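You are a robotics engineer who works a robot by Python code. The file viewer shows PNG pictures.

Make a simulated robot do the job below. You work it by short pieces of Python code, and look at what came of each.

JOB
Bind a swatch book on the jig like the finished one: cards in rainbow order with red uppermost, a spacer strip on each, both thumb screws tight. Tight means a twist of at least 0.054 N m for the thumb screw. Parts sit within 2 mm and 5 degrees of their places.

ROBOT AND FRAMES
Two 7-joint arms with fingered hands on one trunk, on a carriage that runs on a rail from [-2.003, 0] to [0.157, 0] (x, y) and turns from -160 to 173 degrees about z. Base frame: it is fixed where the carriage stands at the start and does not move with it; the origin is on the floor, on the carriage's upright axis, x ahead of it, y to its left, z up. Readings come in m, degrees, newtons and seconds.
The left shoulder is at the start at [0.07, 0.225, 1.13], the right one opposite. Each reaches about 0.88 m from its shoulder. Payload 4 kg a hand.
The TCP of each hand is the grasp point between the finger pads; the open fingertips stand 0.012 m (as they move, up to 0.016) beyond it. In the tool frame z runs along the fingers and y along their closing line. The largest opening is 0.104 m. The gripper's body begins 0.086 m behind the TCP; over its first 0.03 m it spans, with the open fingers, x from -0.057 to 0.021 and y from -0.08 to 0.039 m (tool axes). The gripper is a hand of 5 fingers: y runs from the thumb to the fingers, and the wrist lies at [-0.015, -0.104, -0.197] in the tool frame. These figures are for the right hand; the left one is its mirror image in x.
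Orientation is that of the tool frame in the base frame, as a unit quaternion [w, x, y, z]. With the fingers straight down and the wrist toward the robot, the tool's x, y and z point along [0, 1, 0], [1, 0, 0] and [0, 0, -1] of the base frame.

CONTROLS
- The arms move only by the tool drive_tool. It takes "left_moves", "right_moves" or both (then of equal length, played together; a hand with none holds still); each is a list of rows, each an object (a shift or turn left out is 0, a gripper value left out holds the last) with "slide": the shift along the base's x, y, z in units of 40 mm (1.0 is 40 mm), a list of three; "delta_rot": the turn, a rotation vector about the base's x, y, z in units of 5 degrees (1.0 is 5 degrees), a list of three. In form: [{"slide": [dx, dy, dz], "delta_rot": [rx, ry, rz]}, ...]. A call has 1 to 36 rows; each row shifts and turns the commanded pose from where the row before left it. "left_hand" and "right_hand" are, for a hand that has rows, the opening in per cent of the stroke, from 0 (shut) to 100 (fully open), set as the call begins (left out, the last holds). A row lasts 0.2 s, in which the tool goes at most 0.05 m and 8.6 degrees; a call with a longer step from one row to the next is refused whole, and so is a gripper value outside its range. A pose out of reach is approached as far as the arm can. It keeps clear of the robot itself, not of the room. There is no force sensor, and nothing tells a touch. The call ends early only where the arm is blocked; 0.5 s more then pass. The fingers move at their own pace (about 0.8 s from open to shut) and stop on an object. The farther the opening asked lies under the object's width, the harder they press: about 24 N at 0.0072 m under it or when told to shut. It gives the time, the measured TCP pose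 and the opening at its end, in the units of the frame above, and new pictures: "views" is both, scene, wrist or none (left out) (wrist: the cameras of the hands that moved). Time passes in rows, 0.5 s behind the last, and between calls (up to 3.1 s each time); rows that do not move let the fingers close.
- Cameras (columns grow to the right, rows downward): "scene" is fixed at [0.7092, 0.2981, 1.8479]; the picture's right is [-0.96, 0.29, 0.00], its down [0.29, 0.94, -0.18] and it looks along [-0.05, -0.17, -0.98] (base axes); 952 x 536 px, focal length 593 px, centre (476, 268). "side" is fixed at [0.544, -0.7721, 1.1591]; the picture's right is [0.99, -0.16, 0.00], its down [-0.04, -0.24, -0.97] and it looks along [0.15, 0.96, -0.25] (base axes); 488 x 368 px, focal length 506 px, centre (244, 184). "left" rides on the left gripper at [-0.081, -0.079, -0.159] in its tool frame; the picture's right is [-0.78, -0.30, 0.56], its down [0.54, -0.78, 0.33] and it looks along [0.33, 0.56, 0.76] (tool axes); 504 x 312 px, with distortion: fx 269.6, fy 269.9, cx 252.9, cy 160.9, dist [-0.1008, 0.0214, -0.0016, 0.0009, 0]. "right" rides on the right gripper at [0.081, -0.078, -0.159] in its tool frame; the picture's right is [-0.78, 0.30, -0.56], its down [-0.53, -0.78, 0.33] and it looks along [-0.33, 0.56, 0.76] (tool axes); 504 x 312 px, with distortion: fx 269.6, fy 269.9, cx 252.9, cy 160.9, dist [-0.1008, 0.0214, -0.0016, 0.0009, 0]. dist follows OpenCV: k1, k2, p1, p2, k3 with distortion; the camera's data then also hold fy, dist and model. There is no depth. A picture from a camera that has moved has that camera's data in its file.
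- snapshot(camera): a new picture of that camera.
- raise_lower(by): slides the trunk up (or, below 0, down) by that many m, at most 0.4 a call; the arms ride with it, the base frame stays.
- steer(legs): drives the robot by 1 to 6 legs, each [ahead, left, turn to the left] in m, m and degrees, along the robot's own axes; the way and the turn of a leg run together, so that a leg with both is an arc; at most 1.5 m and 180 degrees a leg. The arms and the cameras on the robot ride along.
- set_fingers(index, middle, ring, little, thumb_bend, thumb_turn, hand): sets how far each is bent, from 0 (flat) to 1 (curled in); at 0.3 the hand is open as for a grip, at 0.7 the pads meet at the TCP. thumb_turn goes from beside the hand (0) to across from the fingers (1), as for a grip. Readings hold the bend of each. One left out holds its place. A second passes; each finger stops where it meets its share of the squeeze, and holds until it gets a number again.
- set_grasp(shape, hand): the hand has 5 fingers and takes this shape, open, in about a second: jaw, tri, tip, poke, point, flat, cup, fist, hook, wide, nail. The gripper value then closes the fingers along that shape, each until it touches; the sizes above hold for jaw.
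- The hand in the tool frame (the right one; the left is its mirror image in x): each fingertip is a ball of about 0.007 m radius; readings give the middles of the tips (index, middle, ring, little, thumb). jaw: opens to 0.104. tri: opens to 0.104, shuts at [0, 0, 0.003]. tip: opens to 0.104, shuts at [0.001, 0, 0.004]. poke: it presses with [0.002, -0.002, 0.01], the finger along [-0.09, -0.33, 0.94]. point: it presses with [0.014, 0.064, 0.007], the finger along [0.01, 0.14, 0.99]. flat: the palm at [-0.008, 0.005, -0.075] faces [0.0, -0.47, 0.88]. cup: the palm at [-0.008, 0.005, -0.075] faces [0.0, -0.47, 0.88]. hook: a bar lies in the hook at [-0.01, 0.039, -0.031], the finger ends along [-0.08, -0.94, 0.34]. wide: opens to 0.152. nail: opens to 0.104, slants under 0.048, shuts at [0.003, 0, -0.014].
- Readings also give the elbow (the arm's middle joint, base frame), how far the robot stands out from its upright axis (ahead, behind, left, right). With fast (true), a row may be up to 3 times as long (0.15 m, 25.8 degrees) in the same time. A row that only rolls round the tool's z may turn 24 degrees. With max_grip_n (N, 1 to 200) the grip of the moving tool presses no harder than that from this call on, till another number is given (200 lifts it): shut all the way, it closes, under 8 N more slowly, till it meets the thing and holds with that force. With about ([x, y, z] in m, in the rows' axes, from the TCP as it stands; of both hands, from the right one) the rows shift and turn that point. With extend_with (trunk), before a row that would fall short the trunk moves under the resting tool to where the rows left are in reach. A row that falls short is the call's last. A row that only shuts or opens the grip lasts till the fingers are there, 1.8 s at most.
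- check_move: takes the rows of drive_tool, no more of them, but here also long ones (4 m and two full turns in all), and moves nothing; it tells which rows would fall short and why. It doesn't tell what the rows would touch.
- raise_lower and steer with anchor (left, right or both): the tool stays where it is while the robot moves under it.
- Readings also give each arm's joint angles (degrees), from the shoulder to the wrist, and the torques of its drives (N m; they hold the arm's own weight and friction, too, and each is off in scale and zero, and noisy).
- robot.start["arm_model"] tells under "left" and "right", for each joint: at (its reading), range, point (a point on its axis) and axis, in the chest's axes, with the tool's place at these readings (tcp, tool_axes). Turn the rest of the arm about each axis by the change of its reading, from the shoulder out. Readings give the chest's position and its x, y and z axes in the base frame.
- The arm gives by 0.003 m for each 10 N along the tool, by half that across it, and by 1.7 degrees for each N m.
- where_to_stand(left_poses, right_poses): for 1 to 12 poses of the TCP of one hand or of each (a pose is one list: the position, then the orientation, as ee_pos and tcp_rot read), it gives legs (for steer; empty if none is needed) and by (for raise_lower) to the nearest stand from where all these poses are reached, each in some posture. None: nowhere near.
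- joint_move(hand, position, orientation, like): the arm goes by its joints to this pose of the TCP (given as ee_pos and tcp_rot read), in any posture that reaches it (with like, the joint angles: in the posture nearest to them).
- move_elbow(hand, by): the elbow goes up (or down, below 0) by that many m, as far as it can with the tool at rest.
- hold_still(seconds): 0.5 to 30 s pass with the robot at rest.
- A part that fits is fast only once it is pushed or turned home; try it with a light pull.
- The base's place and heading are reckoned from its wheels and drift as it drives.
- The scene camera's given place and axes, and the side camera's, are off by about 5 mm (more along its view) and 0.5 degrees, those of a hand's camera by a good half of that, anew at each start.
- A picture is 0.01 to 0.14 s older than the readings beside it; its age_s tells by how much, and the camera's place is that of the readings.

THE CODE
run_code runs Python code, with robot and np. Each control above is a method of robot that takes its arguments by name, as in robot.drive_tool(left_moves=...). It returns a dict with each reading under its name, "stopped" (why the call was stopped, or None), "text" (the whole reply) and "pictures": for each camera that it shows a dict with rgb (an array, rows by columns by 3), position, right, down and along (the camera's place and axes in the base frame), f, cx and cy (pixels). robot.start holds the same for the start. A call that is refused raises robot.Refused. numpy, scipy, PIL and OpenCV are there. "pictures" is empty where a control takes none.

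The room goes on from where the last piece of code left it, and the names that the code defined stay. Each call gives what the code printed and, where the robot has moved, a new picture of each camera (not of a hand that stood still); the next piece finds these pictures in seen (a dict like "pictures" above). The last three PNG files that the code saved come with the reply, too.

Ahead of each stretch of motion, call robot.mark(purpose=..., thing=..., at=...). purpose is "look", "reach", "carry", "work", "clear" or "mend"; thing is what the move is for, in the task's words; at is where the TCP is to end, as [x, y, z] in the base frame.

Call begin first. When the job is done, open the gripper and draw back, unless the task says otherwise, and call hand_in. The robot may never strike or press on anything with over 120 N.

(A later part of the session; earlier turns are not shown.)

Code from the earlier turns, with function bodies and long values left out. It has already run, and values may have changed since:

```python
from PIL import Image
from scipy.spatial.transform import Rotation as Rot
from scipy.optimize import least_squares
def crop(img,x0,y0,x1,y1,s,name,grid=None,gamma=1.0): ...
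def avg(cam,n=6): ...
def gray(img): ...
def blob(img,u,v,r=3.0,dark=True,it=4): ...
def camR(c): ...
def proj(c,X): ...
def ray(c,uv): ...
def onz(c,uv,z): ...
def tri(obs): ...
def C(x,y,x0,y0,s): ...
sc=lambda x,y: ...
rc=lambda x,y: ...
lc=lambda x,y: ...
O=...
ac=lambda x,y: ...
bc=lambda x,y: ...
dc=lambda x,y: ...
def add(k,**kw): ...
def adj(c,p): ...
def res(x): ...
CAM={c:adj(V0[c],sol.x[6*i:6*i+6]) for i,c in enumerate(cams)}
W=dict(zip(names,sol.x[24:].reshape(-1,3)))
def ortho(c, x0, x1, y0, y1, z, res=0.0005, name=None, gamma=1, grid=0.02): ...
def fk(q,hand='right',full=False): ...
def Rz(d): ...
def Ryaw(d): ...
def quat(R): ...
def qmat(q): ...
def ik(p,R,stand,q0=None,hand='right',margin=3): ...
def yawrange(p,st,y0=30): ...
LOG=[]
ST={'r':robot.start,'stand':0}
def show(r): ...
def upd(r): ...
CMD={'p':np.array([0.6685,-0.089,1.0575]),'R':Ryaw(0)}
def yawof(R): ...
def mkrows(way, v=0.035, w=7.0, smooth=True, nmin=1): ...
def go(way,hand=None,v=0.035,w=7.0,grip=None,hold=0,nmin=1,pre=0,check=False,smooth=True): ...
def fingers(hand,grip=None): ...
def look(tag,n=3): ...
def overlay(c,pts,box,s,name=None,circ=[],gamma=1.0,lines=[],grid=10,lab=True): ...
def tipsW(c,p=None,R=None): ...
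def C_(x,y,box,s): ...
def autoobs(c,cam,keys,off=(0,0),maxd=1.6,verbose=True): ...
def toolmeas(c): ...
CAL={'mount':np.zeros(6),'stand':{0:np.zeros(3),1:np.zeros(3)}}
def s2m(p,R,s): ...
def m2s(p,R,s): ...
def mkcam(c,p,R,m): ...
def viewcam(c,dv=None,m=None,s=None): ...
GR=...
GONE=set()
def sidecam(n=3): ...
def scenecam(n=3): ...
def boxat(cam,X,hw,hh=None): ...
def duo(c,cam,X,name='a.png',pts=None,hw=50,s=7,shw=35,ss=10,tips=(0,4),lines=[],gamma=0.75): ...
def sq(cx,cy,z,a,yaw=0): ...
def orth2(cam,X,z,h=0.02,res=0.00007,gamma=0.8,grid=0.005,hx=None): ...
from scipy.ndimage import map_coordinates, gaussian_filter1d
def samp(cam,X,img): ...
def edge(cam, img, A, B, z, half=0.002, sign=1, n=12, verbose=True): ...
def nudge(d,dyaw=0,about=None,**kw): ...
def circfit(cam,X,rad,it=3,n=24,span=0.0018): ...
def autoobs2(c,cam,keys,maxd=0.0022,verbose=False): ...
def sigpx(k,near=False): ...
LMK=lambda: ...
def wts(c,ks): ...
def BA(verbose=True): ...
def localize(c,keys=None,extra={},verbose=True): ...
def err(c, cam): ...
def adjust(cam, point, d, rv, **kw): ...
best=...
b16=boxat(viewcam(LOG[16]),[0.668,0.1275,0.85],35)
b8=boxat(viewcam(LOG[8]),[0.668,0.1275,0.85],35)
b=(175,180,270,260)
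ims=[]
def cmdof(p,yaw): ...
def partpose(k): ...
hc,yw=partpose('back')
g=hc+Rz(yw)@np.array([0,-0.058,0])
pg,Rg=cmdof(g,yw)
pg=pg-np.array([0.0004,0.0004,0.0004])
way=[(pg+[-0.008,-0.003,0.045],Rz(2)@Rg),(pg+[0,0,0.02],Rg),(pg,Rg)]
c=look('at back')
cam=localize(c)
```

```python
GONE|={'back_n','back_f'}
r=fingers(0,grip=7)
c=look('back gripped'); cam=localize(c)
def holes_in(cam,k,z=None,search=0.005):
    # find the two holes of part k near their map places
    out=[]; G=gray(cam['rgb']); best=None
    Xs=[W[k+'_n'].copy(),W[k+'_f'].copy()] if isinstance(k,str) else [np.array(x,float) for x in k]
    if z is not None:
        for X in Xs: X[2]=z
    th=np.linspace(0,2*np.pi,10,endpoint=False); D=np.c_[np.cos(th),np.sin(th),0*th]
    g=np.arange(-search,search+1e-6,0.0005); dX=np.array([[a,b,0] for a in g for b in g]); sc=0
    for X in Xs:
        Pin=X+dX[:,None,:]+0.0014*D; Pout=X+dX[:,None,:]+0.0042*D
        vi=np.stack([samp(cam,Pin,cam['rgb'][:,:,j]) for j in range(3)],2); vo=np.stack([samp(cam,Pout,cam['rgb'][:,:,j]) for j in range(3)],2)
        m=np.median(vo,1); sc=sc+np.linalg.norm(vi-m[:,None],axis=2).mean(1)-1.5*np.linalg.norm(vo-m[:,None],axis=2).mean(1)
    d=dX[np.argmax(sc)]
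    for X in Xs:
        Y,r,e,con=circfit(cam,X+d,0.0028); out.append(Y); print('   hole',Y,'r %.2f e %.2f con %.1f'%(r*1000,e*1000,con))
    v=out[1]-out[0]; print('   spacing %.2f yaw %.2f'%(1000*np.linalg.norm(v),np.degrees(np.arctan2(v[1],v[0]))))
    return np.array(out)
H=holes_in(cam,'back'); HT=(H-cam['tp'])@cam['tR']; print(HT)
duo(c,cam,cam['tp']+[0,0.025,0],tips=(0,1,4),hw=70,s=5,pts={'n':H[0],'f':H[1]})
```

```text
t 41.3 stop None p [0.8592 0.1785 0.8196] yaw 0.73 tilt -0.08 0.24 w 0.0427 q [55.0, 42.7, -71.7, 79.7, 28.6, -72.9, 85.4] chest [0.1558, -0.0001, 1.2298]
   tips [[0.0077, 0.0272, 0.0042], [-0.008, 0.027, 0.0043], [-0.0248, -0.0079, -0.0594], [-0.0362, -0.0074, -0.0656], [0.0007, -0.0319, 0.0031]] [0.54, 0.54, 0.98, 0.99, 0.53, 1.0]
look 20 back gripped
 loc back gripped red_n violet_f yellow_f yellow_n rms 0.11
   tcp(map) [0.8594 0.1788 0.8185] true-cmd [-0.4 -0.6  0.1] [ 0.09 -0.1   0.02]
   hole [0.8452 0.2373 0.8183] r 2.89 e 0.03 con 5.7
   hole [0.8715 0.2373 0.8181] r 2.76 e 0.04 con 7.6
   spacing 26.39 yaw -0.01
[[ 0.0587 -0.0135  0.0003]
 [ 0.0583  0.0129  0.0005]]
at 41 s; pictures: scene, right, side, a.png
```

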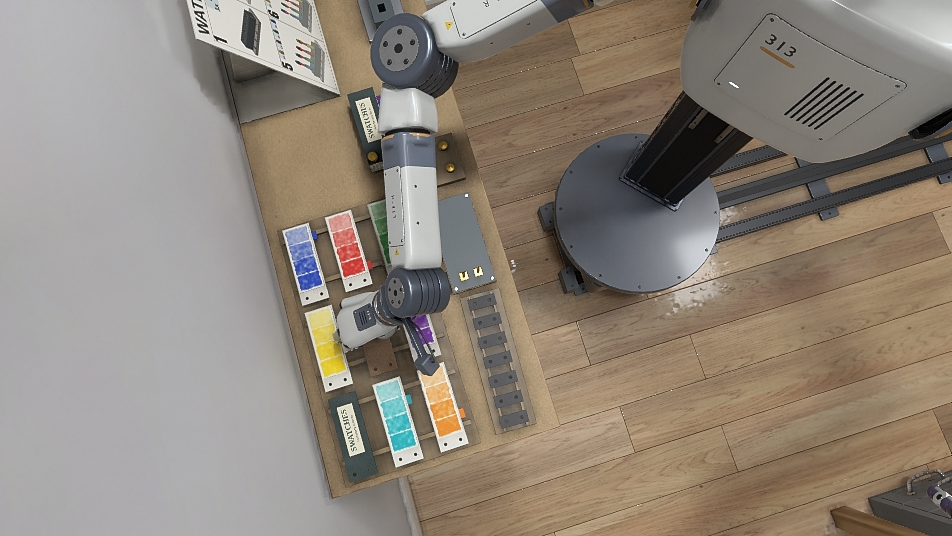

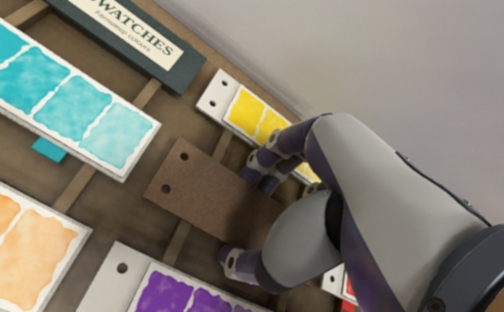

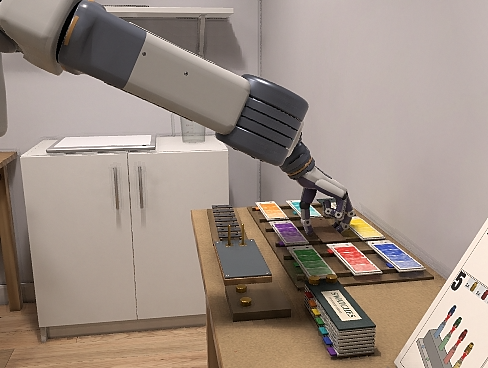

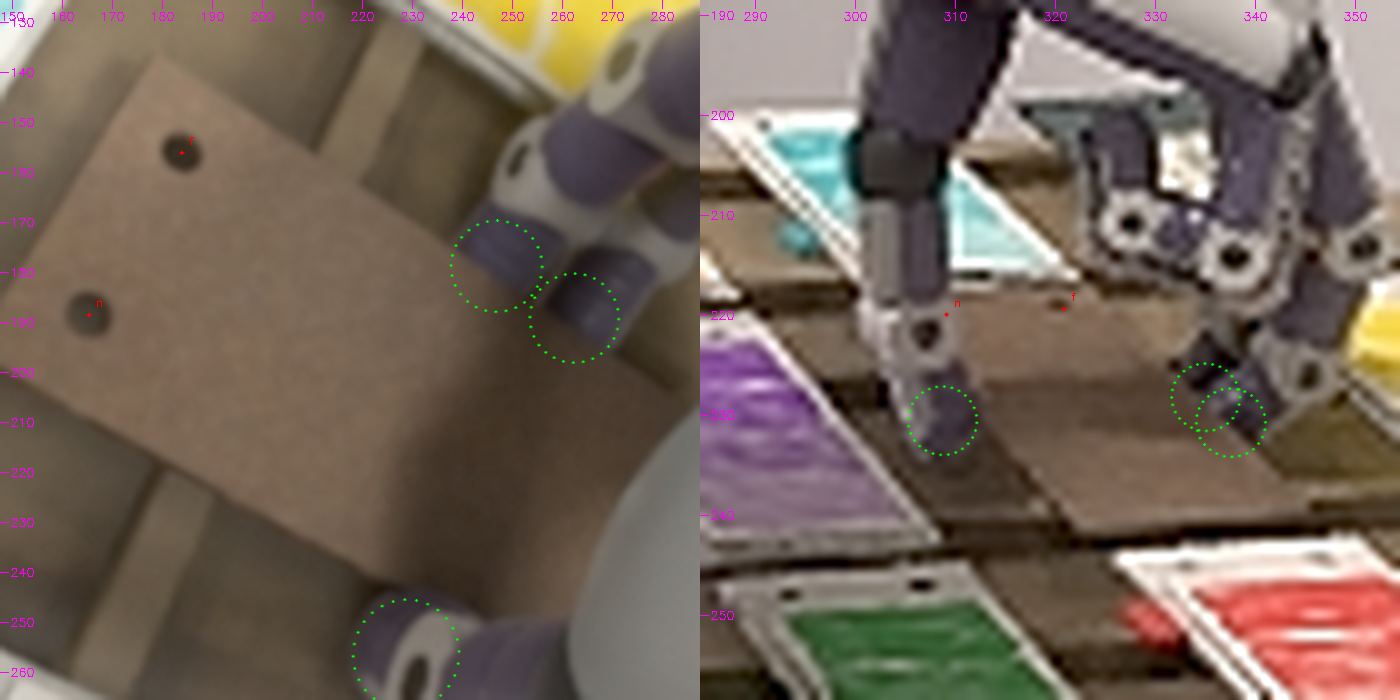

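```python
from scipy.ndimage import spline_filter
def sampc(cam,X):
    if 'spl' not in cam: cam['spl']=[spline_filter(cam['rgb'][:,:,k].astype(float)) for k in range(3)]
    uv=proj(cam,X.reshape(-1,3)); return np.stack([map_coordinates(s,[uv[:,1],uv[:,0]],order=3,mode='nearest',prefilter=False).reshape(X.shape[:-1]) for s in cam['spl']],-1)
def edgepts(cam,R,t,pts,nr,half=0.0012):
    # pts in the part frame, nr their normals; returns the found image points and their strengths
    s=np.arange(-half-0.0005,half+0.0005,0.00005); Q=pts[:,None,:]+s[None,:,None]*nr[:,None,:]
    v=sampc(cam,Q@R.T+t); g=np.linalg.norm(gaussian_filter1d(v,4,axis=1,order=1,mode='nearest'),axis=2)*np.exp(-(s/(half*1.6))**2)
    w=np.clip(g-0.7*g.max(1,keepdims=True),0,None); o=(w*s).sum(1)/np.maximum(w.sum(1),1e-12)
    return proj(cam,(pts+o[:,None]*nr)@R.T+t),g.max(1)
def backp(cam,uv,R,t):
    d=ray(cam,uv)@R; o=(cam['position']-t)@R; return o+d*(-o[2]/d[:,2])[:,None]
def frame(H):
    v=H[1]-H[0]; return Rz(np.degrees(np.arctan2(v[1],v[0]))),H.mean(0)
def edgespec(kind,ymin=-0.042):
    if kind=='card':
        ys=np.linspace(0.006,ymin,14); xs=np.linspace(-0.02,0.02,10)
        return {'far':(np.c_[0*ys+0.024,ys,0*ys],0),'near':(np.c_[0*ys-0.024,ys,0*ys],0),'end':(np.c_[xs,0*xs+0.0097,0*xs],1)}
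    xs=np.linspace(-0.012,0.02,10); xs2=np.linspace(-0.004,0.02,8)
    return {'left':(np.c_[xs,0*xs+0.01,0*xs],1),'right':(np.c_[xs2,0*xs2-0.01,0*xs2],1)}
def learn(cam,H,kind='card',ymin=-0.042):
    R,t=frame(H); M={'holes':(H-t)@R,'edges':{}}
    for k,(pts,ax) in edgespec(kind,ymin).items():
        pts=pts.copy(); nr=np.zeros_like(pts); nr[:,ax]=1
        for it in range(2):
            uv,g=edgepts(cam,R,t,pts,nr); q=backp(cam,uv,R,t); co=np.polyfit(q[:,1-ax],q[:,ax],1,w=np.minimum(g,np.median(g)))
            pts[:,ax]=np.median(q[:,ax])
        print('   edge',k,'%.2f mm slope %.2f deg rms %.2f'%(1000*pts[0,ax],np.degrees(co[0]),1000*np.std(q[:,ax]-np.polyval(co,q[:,1-ax]))))
        M['edges'][k]=(pts,ax)
    return M
def circ3(cam,R,t,h,rad=0.0028,n=24):
    # circle fit in the part's plane; returns the centre's image point
    cc=dict(cam); cc['position']=(cam['position']-t)@R; cc['R']=R.T@cam['R']
    if 'spl' not in cam: sampc(cam,np.zeros((1,3)))
    cc['spl']=cam['spl']; X,r,e,con=circfit(cc,h,rad); return proj(cc,X)[0],r,e,con
def partfit(cam,M,R0_,t0,sz=0.0015,stilt=1.5,use=None,verbose=True,hw=0.00005):
    x=np.zeros(6); pose=lambda x:(Rot.from_rotvec(x[3:]).as_matrix()@R0_,t0+x[:3])
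    for it in range(3):
        R,t=pose(x); hs=[circ3(cam,R,t,h) for h in M['holes']]; Hu=np.array([h[0] for h in hs]); hsig=np.array([max(hw,h[2]*0.8) for h in hs])
        E={}
        if it>0:
            for k,(pts,ax) in M['edges'].items():
                if use is not None and k not in use: continue
                nr=np.zeros_like(pts); nr[:,ax]=1; uv,g=edgepts(cam,R,t,pts,nr,half=0.001); E[k]=(uv,np.clip(g/1.0,0.05,1))
        def f(x,parts=False):
            R,t=pose(x); r=[((backp(cam,Hu,R,t)-M['holes'])[:,:2]/hsig[:,None]).ravel()]; d={}
            for k,(uv,w) in E.items():
                pts,ax=M['edges'][k]; e=backp(cam,uv,R,t)[:,ax]-pts[:,ax]; d[k]=e; m=np.median(e)
                r.append(w*(e-m)/0.00012); r.append([m/0.0002])
            r.append([x[2]/sz,x[3]/np.radians(stilt),x[4]/np.radians(stilt)])
            return d if parts else np.concatenate(r)
        s=least_squares(f,x,loss='soft_l1',x_scale=1e-3); x=s.x
    R,t=pose(x)
    if verbose:
        sd=np.sqrt(np.diag(np.linalg.inv(s.jac.T@s.jac)))
        print('   part at',t,'rot(deg)',np.round(Rot.from_matrix(R).as_rotvec(degrees=True),2),'moved mm',np.round(x[:3]*1000,2),'deg',np.round(np.degrees(x[3:]),2),'sd z %.2f'%(sd[2]*1000))
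        print('   holes',[('%.2f/%.2f'%(h[1]*1000,h[2]*1000)) for h in hs],{k:'%.2f~%.2f'%(1000*np.median(e),1000*e.std()) for k,e in f(x,True).items()})
    return R,t
def partlines(M,R,t):
    th=np.linspace(0,2*np.pi,20); L=[(h+0.0028*np.c_[np.cos(th),np.sin(th),0*th])@R.T+t for h in M['holes']]
    return L+[pts[[0,-1]]@R.T+t for pts,ax in M['edges'].values()]
cam0=viewcam(LOG[19]); H0=holes_in(cam0,'back',z=0.8179); M=learn(cam0,H0)
Rp,tp=partfit(cam,M,*frame(H0))
HOLD={'M':M,'R':cam['tR'].T@Rp,'t':cam['tR'].T@(tp-cam['tp'])}; print(HOLD['t'])
```

```text
hole [0.8466 0.2377 0.8179] r 2.85 e 0.06 con 5.2
   hole [0.8727 0.238  0.8179] r 2.74 e 0.04 con 6.6
   spacing 26.05 yaw 0.79
   edge far 24.01 mm slope -0.28 deg rms 0.24
   edge near -24.03 mm slope -0.12 deg rms 0.08
   edge end 9.76 mm slope -0.03 deg rms 0.07
   part at [0.858  0.2374 0.819 ] rot(deg) [ 0.4  -0.47  0.08] moved mm [-1.69 -0.45  1.12] deg [ 0.4  -0.47 -0.71] sd z 1.15
   holes ['2.88/0.03', '2.74/0.04'] {'far': '0.03~0.08', 'near': '-0.05~0.09', 'end': '0.03~0.07'}
[ 0.0586 -0.0007 -0.0004]
at 41 s; pictures: none, as the robot has not moved
```

```python
def partfit(cam,HOLD,use=None,verbose=True,hw=0.00005,spitch=1.5):
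    M=HOLD['M']; R0_=cam['tR']@HOLD['R']; t0=cam['tp']+cam['tR']@HOLD['t']; gy=HOLD['gy']
    x=np.zeros(6); pose=lambda x:(Rot.from_rotvec(x[3:]).as_matrix()@R0_,t0+x[:3])
    AB=np.array([[-0.024,gy,0],[0.024,gy,0]])
    for it in range(4):
        R,t=pose(x); hs=[circ3(cam,R,t,h) for h in M['holes']]; Hu=np.array([h[0] for h in hs]); hsig=np.array([max(hw,h[2]*0.8) for h in hs])
        E={}
        if it>0:
            for k,(pts,ax) in M['edges'].items():
                if use is not None and k not in use: continue
                nr=np.zeros_like(pts); nr[:,ax]=1; uv,g=edgepts(cam,R,t,pts,nr,half=0.001); E[k]=(uv,np.clip(g/1.0,0.05,1))
        def f(x,parts=False):
            R,t=pose(x); r=[((backp(cam,Hu,R,t)-M['holes'])[:,:2]/hsig[:,None]).ravel()]; d={}
            for k,(uv,w) in E.items():
                pts,ax=M['edges'][k]; e=backp(cam,uv,R,t)[:,ax]-pts[:,ax]; d[k]=e; m=np.median(e)
                r.append(w*(e-m)/0.00015); r.append([m/0.0002])
            zt=((AB@R.T+t-cam['tp'])@cam['tR'])[:,2]-HOLD['z0']; zh=((t-cam['tp'])@cam['tR'])[2]-HOLD['z0']
            r.append([zt[0]/0.0004,(zt[1]+0.0004)/0.0009,(zh-zt.mean())/(np.radians(spitch)*max(abs(gy),0.005))])
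            r.append([(cam['tR'].T@R@[0,1,0])[2]/np.radians(3)])
            if parts: d['lift']=-np.r_[zt,zh]; return d
            return np.concatenate(r)
        s=least_squares(f,x,loss='soft_l1',x_scale=1e-3); x=s.x
    R,t=pose(x); d=f(x,True); lift=d.pop('lift')
    if verbose:
        sd=np.sqrt(np.diag(np.linalg.inv(s.jac.T@s.jac)))
        print('   part at',t,'rot',np.round(Rot.from_matrix(R).as_rotvec(degrees=True),2),'moved mm',np.round(x[:3]*1000,2),'lift(thumb,fingers,holes)',np.round(lift*1000,2),'sd z %.2f'%(sd[2]*1000))
        print('   holes',[('%.2f/%.2f'%(h[1]*1000,h[2]*1000)) for h in hs],{k:'%.2f~%.2f'%(1000*np.median(e),1000*e.std()) for k,e in d.items()})
    HOLD['R']=cam['tR'].T@R; HOLD['t']=cam['tR'].T@(t-cam['tp'])
    return R,t
HOLD['gy']=-0.058; HOLD['z0']=((H0.mean(0)-cam0['tp'])@cam0['tR'])[2]
Rp,tp=partfit(cam,HOLD)
def posts():
    v=W['Pf']-W['Pn']; return (W['Pf']+W['Pn'])/2,np.degrees(np.arctan2(v[1],v[0]))
def toolfor(t,yaw,level=True):
    # tool pose (map) that puts the held part at t with this yaw
    if level: R=Rz(yaw)@HOLD['R'].T
    else:
        Rq=Ryaw(0)@HOLD['R']; R=Ryaw(yaw-np.degrees(np.arctan2(Rq[1,0],Rq[0,0])))
    return np.array(t)-R@HOLD['t'],R
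PC,PY=posts(); print(PC,PY); PY=0.2
pt,Rt=toolfor(PC+[0,0,0.0058],PY); pc,Rc=m2s(pt,Rt,CAL['stand'][2]); pc=pc-np.array([0.0,0.0,0.0004]); print(pc)
p=CMD['p']; way=[(p+[-0.001,-0.001,0.025],CMD['R']),((p+pc)/2*[1,1,0]+[0,0,0.872],Rc),(pc+[0.006,0.003,0.010],Rc),(pc,Rc)]
go(way,check=True)
robot.mark(purpose='carry',thing='back cover',at=[float(x) for x in pc])
go(way,v=0.03)
c=look('back over posts'); cam=localize(c); Rp,tp=partfit(cam,HOLD); print('error mm',1000*(tp-PC))
def viewpart(c,cam,Rp,tp,name='a.png',hw=45,s=8):
    sd=sidecam(); c['side']=sd['rgb']; L=partlines(HOLD['M'],Rp,tp); pts={k:W[k] for k in('Pn','Pf')}
    a=overlay(cam,pts,boxat(cam,tp+[0,-0.005,0],hw),s,None,gamma=0.75,lines=L[2:]); b=overlay(sd,pts,(205,200,277,272),10,None,gamma=0.75,lines=L[2:])
    h=min(len(a),len(b)); Image.fromarray(np.hstack([a[:h],b[:h]])).save(name)
viewpart(c,cam,Rp,tp)
```

```text
part at [0.8583 0.2373 0.8183] rot [ 0.6  -1.02  0.15] moved mm [ 0.31 -0.09 -0.7 ] lift(thumb,fingers,holes) [0.01 0.78 0.91] sd z 0.36
   holes ['2.89/0.03', '2.74/0.05'] {'far': '0.02~0.07', 'near': '-0.08~0.10', 'end': '0.07~0.07'}
[0.6684 0.1275 0.8558] 0.3802770063462201
[0.6693 0.069  0.862 ]
every row is in reach
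right fingertips at the last pose, as now bent (base frame): [[0.696, 0.078, 0.858], [0.697, 0.062, 0.858], [0.664, 0.045, 0.923], [0.664, 0.034, 0.929], [0.639, 0.069, 0.86]]
t 43.9 stop None p [0.6691 0.068  0.8637] yaw 0.81 tilt 0.65 -0.16 w 0.0428 q [44.9, 62.1, -74.6, 129.0, 23.9, -94.5, 107.3] chest [0.1558, -0.0001, 1.2295]
   rows 11 meas-cmd mm [-0.1824 -0.9869  1.6983]
look 21 back over posts
 loc back over posts blue_f blue_n green_f green_n j_lf j_ln red_f red_n s0_f s0_n s1_f s1_n s2_f violet_f violet_n rms 0.08
   tcp(map) [0.6695 0.0682 0.8616] true-cmd [-0.1 -0.8 -0.4] [ 0.22 -0.08  0.06]
   part at [0.6679 0.1269 0.8622] rot [ 1.03 -1.    0.22] moved mm [-0.28  0.24  1.16] lift(thumb,fingers,holes) [-0.04  1.5   2.06] sd z 0.44
   holes ['2.81/0.04', '2.91/0.07'] {'far': '-0.09~0.18', 'near': '-0.04~0.11', 'end': '0.01~0.22'}
error mm [-0.4186 -0.5313  6.3524]
at 44 s; pictures: scene, right, side, a.png
```

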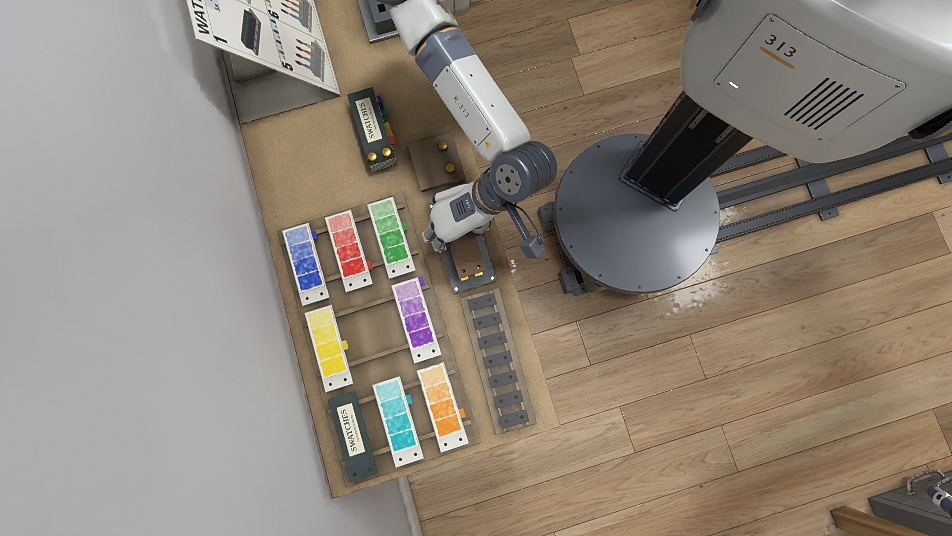

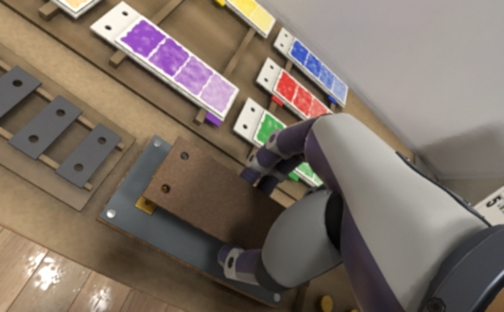

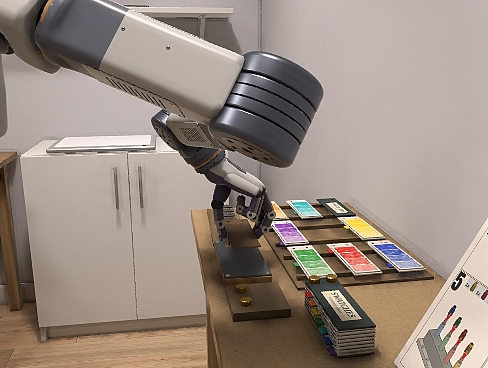

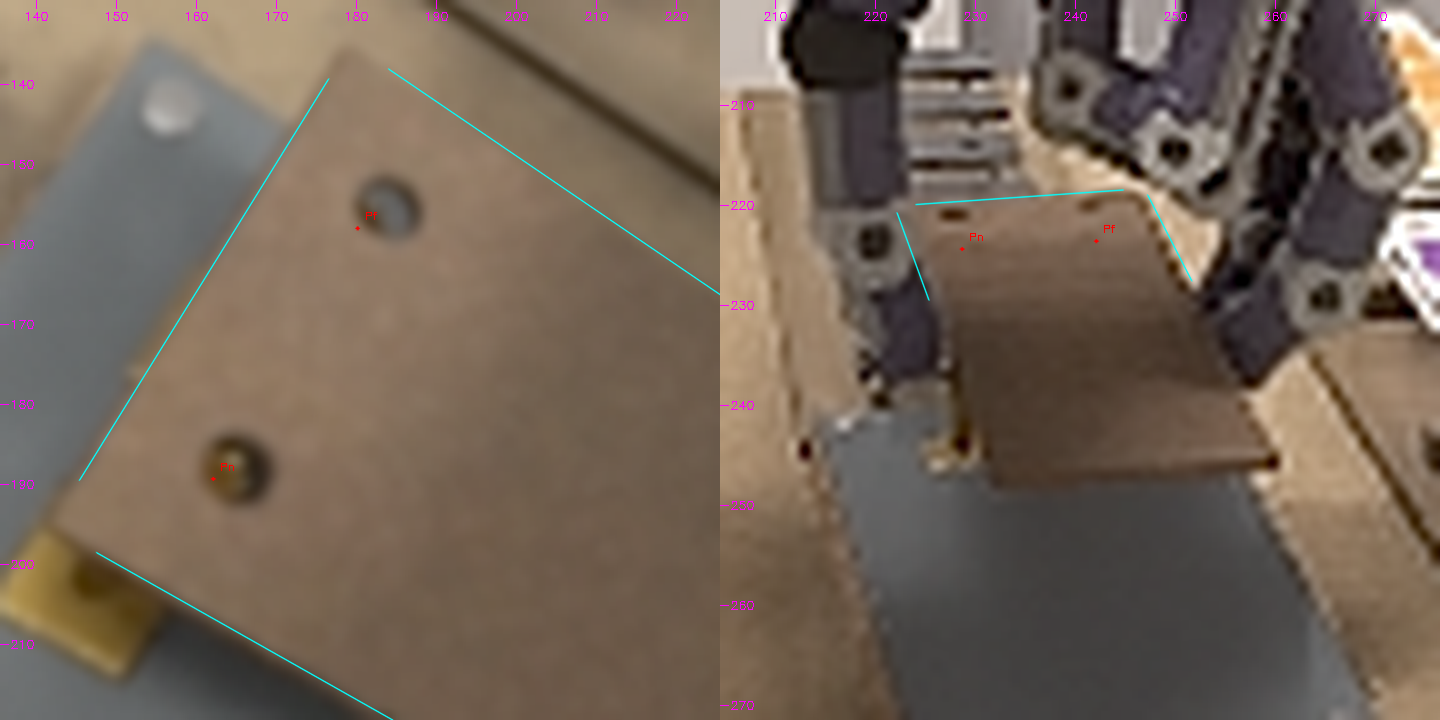

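```python
nudge([0.0003,0.0004,-0.0026],nmin=2)
c=look('back near posts'); cam=localize(c); Rp,tp=partfit(cam,HOLD); print('error mm',1000*(tp-PC))
viewpart(c,cam,Rp,tp,hw=30,s=12)
```

```text
t 44.6 stop None p [0.6702 0.069  0.8597] yaw 0.81 tilt 0.65 -0.16 w 0.0428 q [44.8, 61.7, -74.7, 128.7, 23.7, -94.6, 107.3] chest [0.1558, -0.0001, 1.2294]
   rows 2 meas-cmd mm [ 0.6176 -0.3869  0.2983]
look 22 back near posts
 loc back near posts blue_f blue_n green_f green_n j_lf j_ln red_f red_n s0_f s0_n s1_f s1_n s2_f violet_f violet_n rms 0.06
   tcp(map) [0.6692 0.0693 0.8599] true-cmd [-0.7 -0.1  0.5] [ 0.23 -0.11  0.05]
   part at [0.6675 0.128  0.8612] rot [ 1.83 -0.62  0.36] moved mm [-0.18  0.    0.66] lift(thumb,fingers,holes) [-0.02  1.19  2.72] sd z 0.61
   holes ['2.90/0.36', '2.79/0.12'] {'far': '-0.08~0.32', 'near': '-0.05~0.10', 'end': '0.10~0.22'}
error mm [-0.8948  0.5633  5.3789]
at 45 s; pictures: scene, side, a.png
```

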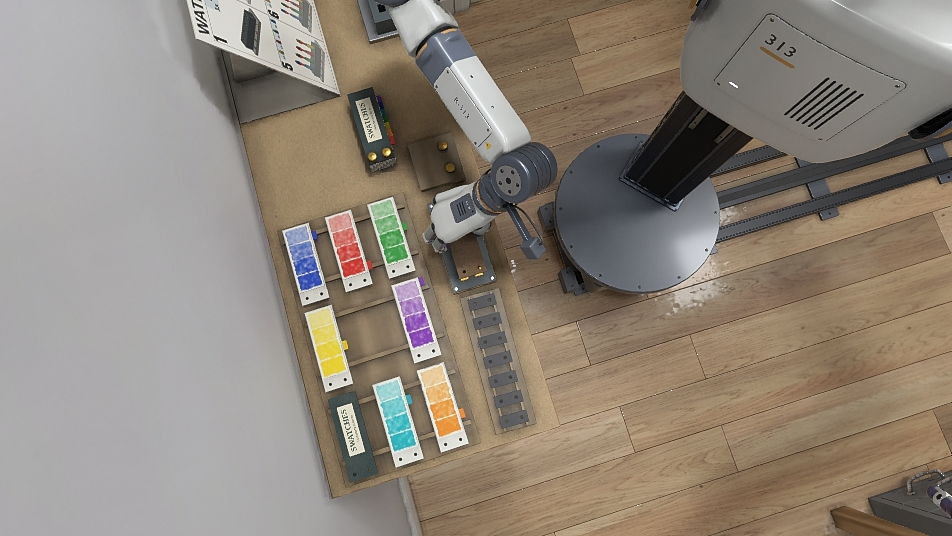

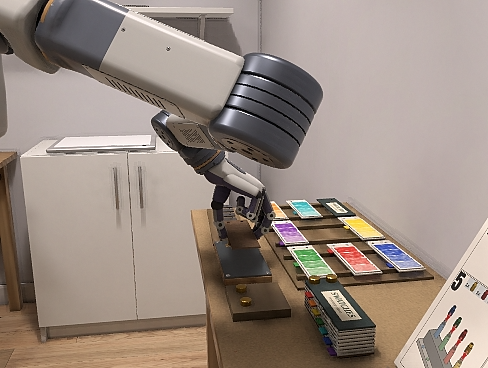

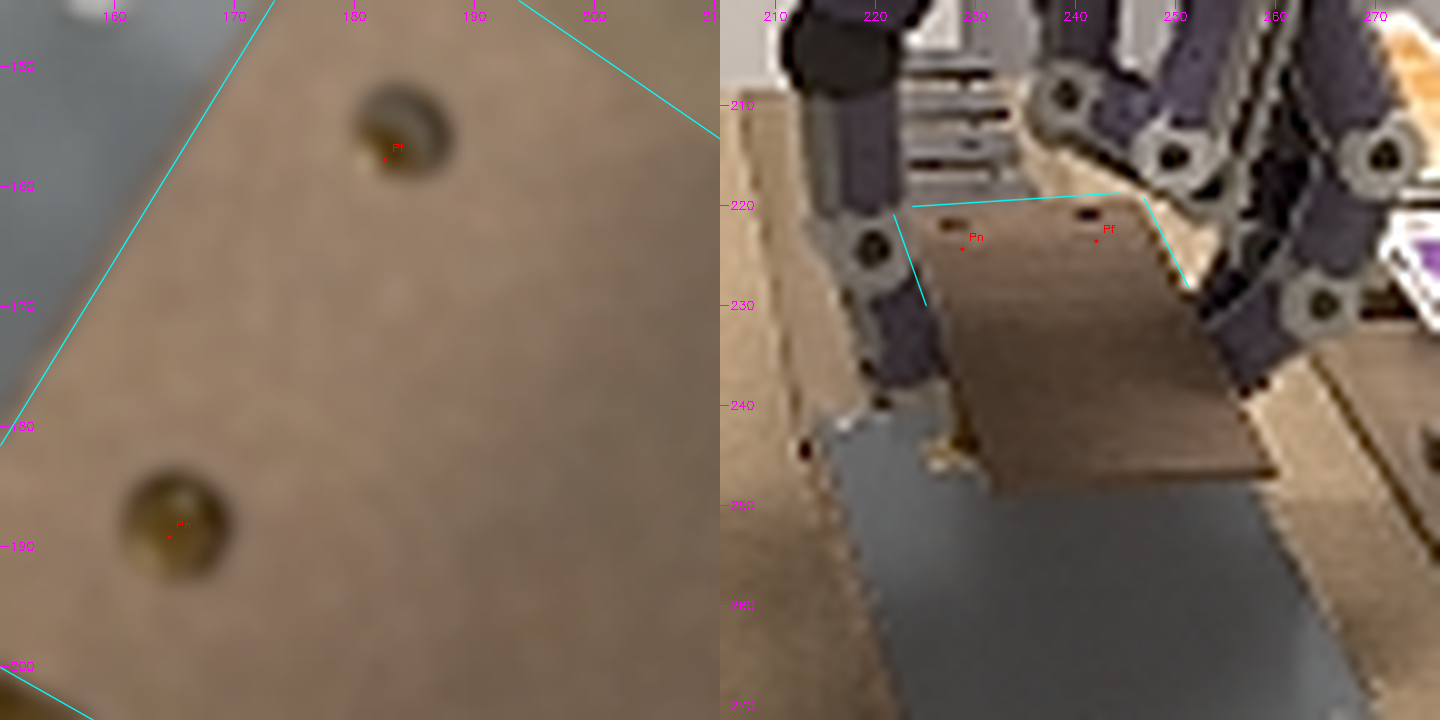

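```python
p=CMD['p'].copy(); R=CMD['R']
go([(p+[0.0007,-0.0003,-0.0008],R),(p+[0.0007,-0.0003,-0.0065],R)],v=0.003)
c=look('back on tips'); cam=localize(c); Rp,tp=cam['tR']@HOLD['R'],cam['tp']+cam['tR']@HOLD['t']; print('error mm',1000*(tp-PC))
viewpart(c,cam,Rp,tp,hw=30,s=12)
```

```text
t 45.7 stop None p [0.6706 0.0692 0.8532] yaw 0.81 tilt 0.73 -0.24 w 0.0428 q [44.2, 61.5, -75.0, 127.8, 23.0, -93.7, 107.4] chest [0.1558, -0.0001, 1.2295]
   rows 4 meas-cmd mm [0.3176 0.1131 0.2983]
look 23 back on tips
 loc back on tips blue_f blue_n green_f green_n j_ln red_f red_n s0_f s0_n s1_f s1_n s2_f violet_n rms 0.06
   tcp(map) [0.6705 0.0695 0.853 ] true-cmd [-0.   0.5  0.1] [ 0.2  -0.08  0.02]
error mm [ 0.4859  0.8248 -1.5574]
at 46 s; pictures: scene, right, side, a.png
```

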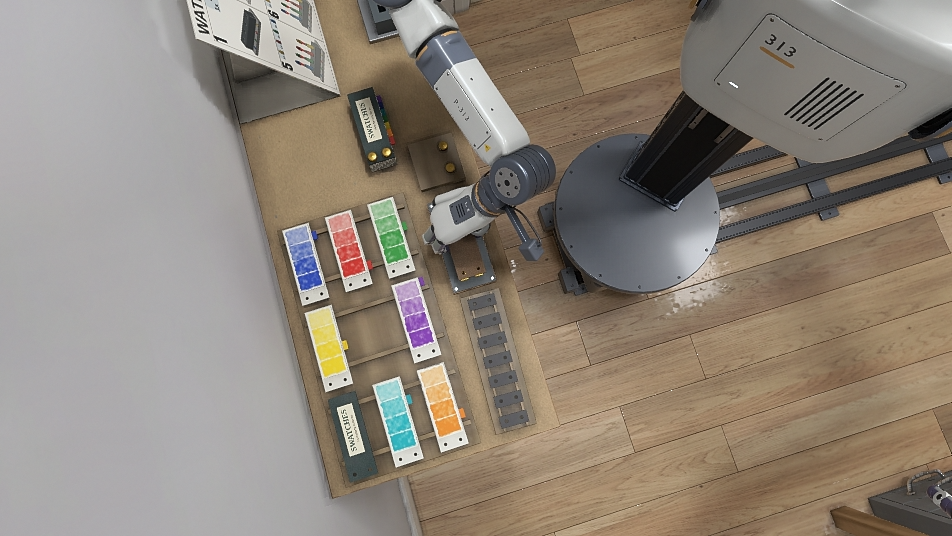

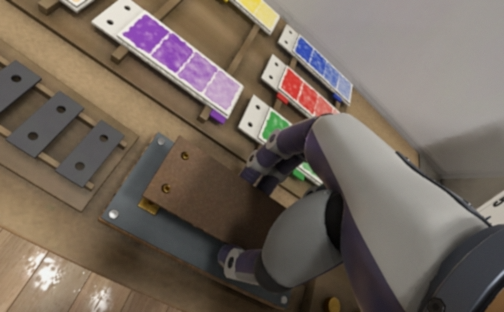

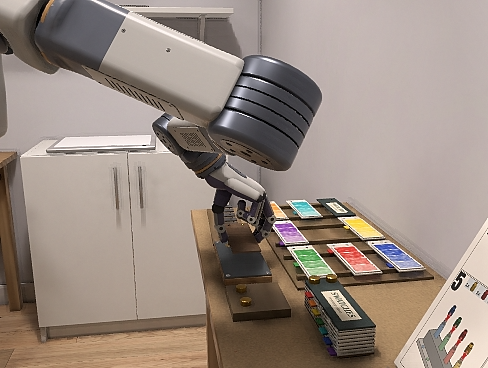

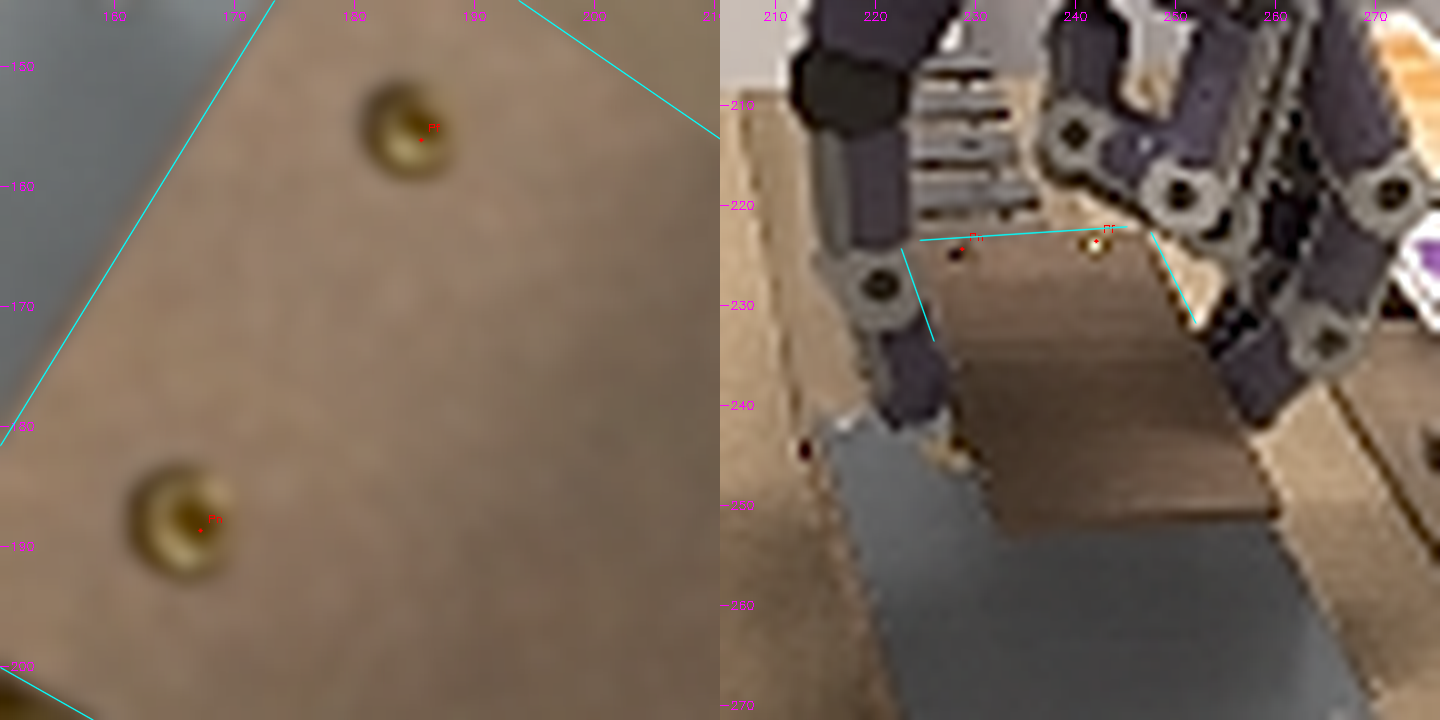

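```python
p=CMD['p'].copy(); R=CMD['R']
go([(p+[-0.0002,-0.0004,-0.004],R),(p+[-0.0002,-0.0005,-0.0250],R)],v=0.008)
c=look('back low'); cam=localize(c); Rp,tp=cam['tR']@HOLD['R'],cam['tp']+cam['tR']@HOLD['t']; print('error mm',1000*(tp-PC))
viewpart(c,cam,Rp,tp,hw=45,s=8,name='b.png')
robot.mark(purpose='clear',thing='back cover',at=[float(x) for x in CMD['p']+[0,0,0.04]])
r=fingers(57)
c=look('back released'); cam=localize(c)
def viewjig(c,cam,name='a.png'):
    sd=sidecam(); c['side']=sd['rgb']; pts={k:W[k] for k in('Pn','Pf')}
    a=overlay(cam,pts,(90,110,290,290),4,None,gamma=0.75,grid=20); b=overlay(sd,pts,(200,200,290,290),8,None,gamma=0.75)
    Image.fromarray(np.hstack([a,b])).save(name)
viewjig(c,cam)
```

```text
t 47.2 stop None p [0.6704 0.0688 0.8289] yaw 0.81 tilt 0.65 -0.16 w 0.0322 q [41.8, 60.4, -76.2, 125.1, 20.0, -91.2, 108.4] chest [0.1558, -0.0001, 1.2295]
   rows 5 meas-cmd mm [0.3176 0.2131 0.9983]
look 24 back low
 loc back low blue_f blue_n green_f green_n j_ln red_f red_n s0_f s0_n s1_f s1_n s2_f rms 0.06
   tcp(map) [0.6704 0.069  0.8286] true-cmd [-0.   0.4  0.7] [ 0.22 -0.09  0.04]
error mm [  0.288    0.265  -25.9741]
t 49.0 stop None p [0.6706 0.0685 0.8291] yaw 0.81 tilt 0.65 -0.16 w 0.0587 q [41.8, 60.4, -76.1, 125.1, 20.0, -91.2, 108.4] chest [0.1558, -0.0001, 1.2295]
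   tips [[0.0098, 0.0373, 0.0045], [-0.008, 0.0364, 0.0041], [-0.0255, -0.0069, -0.0546], [-0.0372, -0.008, -0.0623], [-0.0004, -0.0376, 0.0031]] [0.47, 0.48, 0.95, 0.96, 0.48, 1.0]
look 25 back released
 loc back released blue_f blue_n green_f green_n j_lf j_ln red_f red_n s0_f s0_n s1_f s1_n s2_f rms 0.06
   tcp(map) [0.6705 0.0688 0.8287] true-cmd [0.2 0.3 0.8] [ 0.19 -0.11  0.03]
at 49 s; pictures: scene, right, side, b.png, a.png
```

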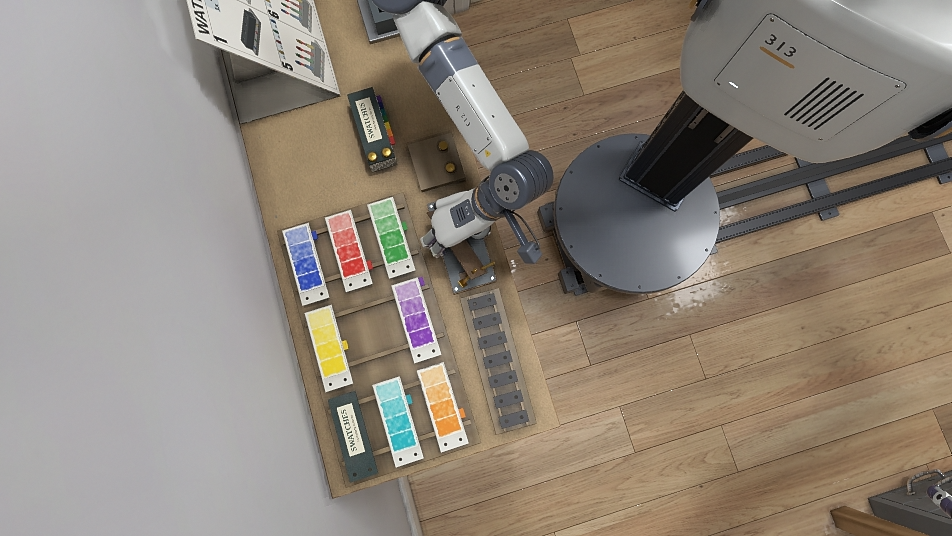

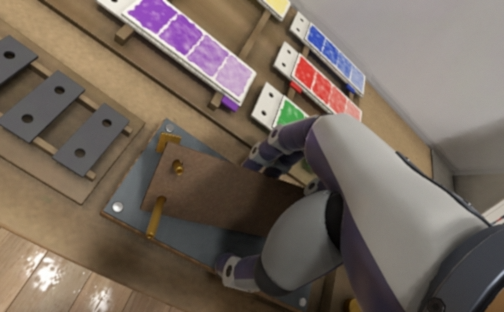

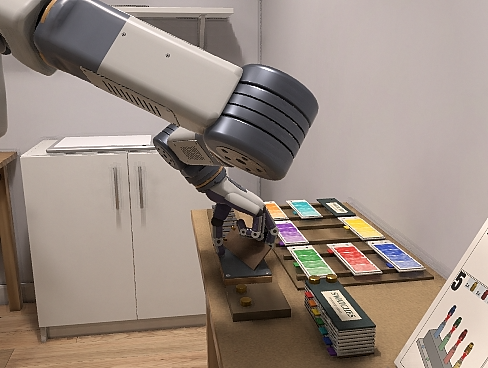

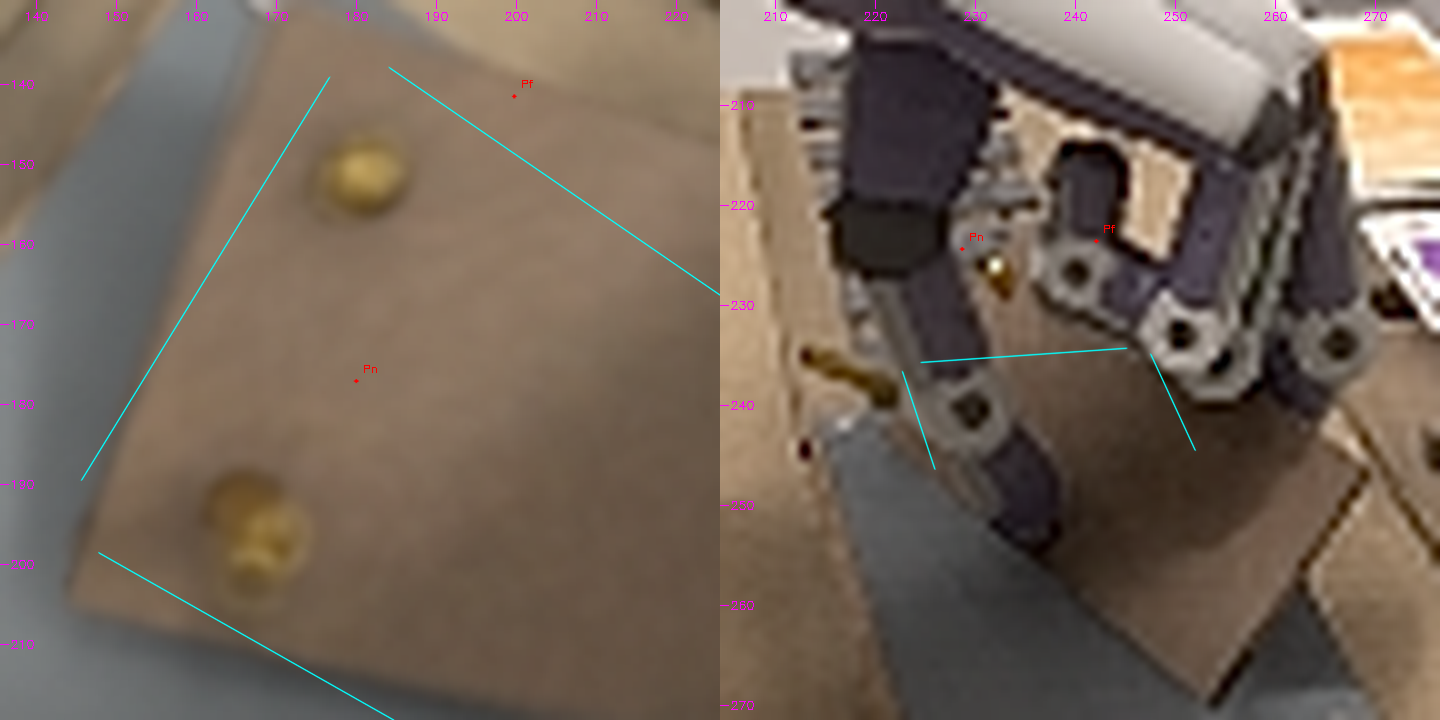

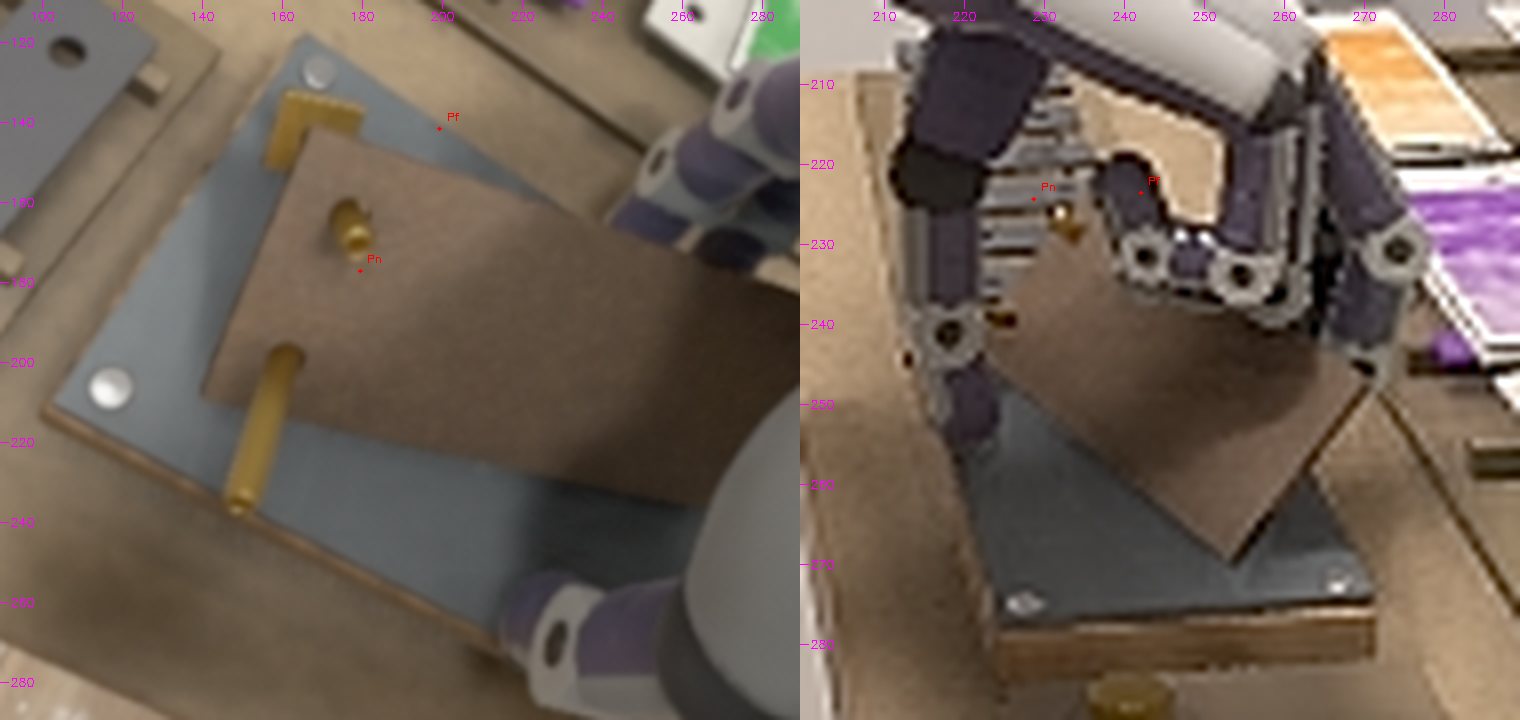

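```python
scn=scenecam(5); sd=sidecam(5)
overlay(scn,{},(410,185,520,305),9,'a.png',gamma=0.7)
overlay(cam,{},(90,100,350,312),5,'b.png',gamma=0.6)
c24=viewcam(LOG[24]); overlay(c24,{},(90,100,350,312),5,'c.png',gamma=0.6);
```

```text
at 49 s; pictures: a.png, b.png, c.png
```

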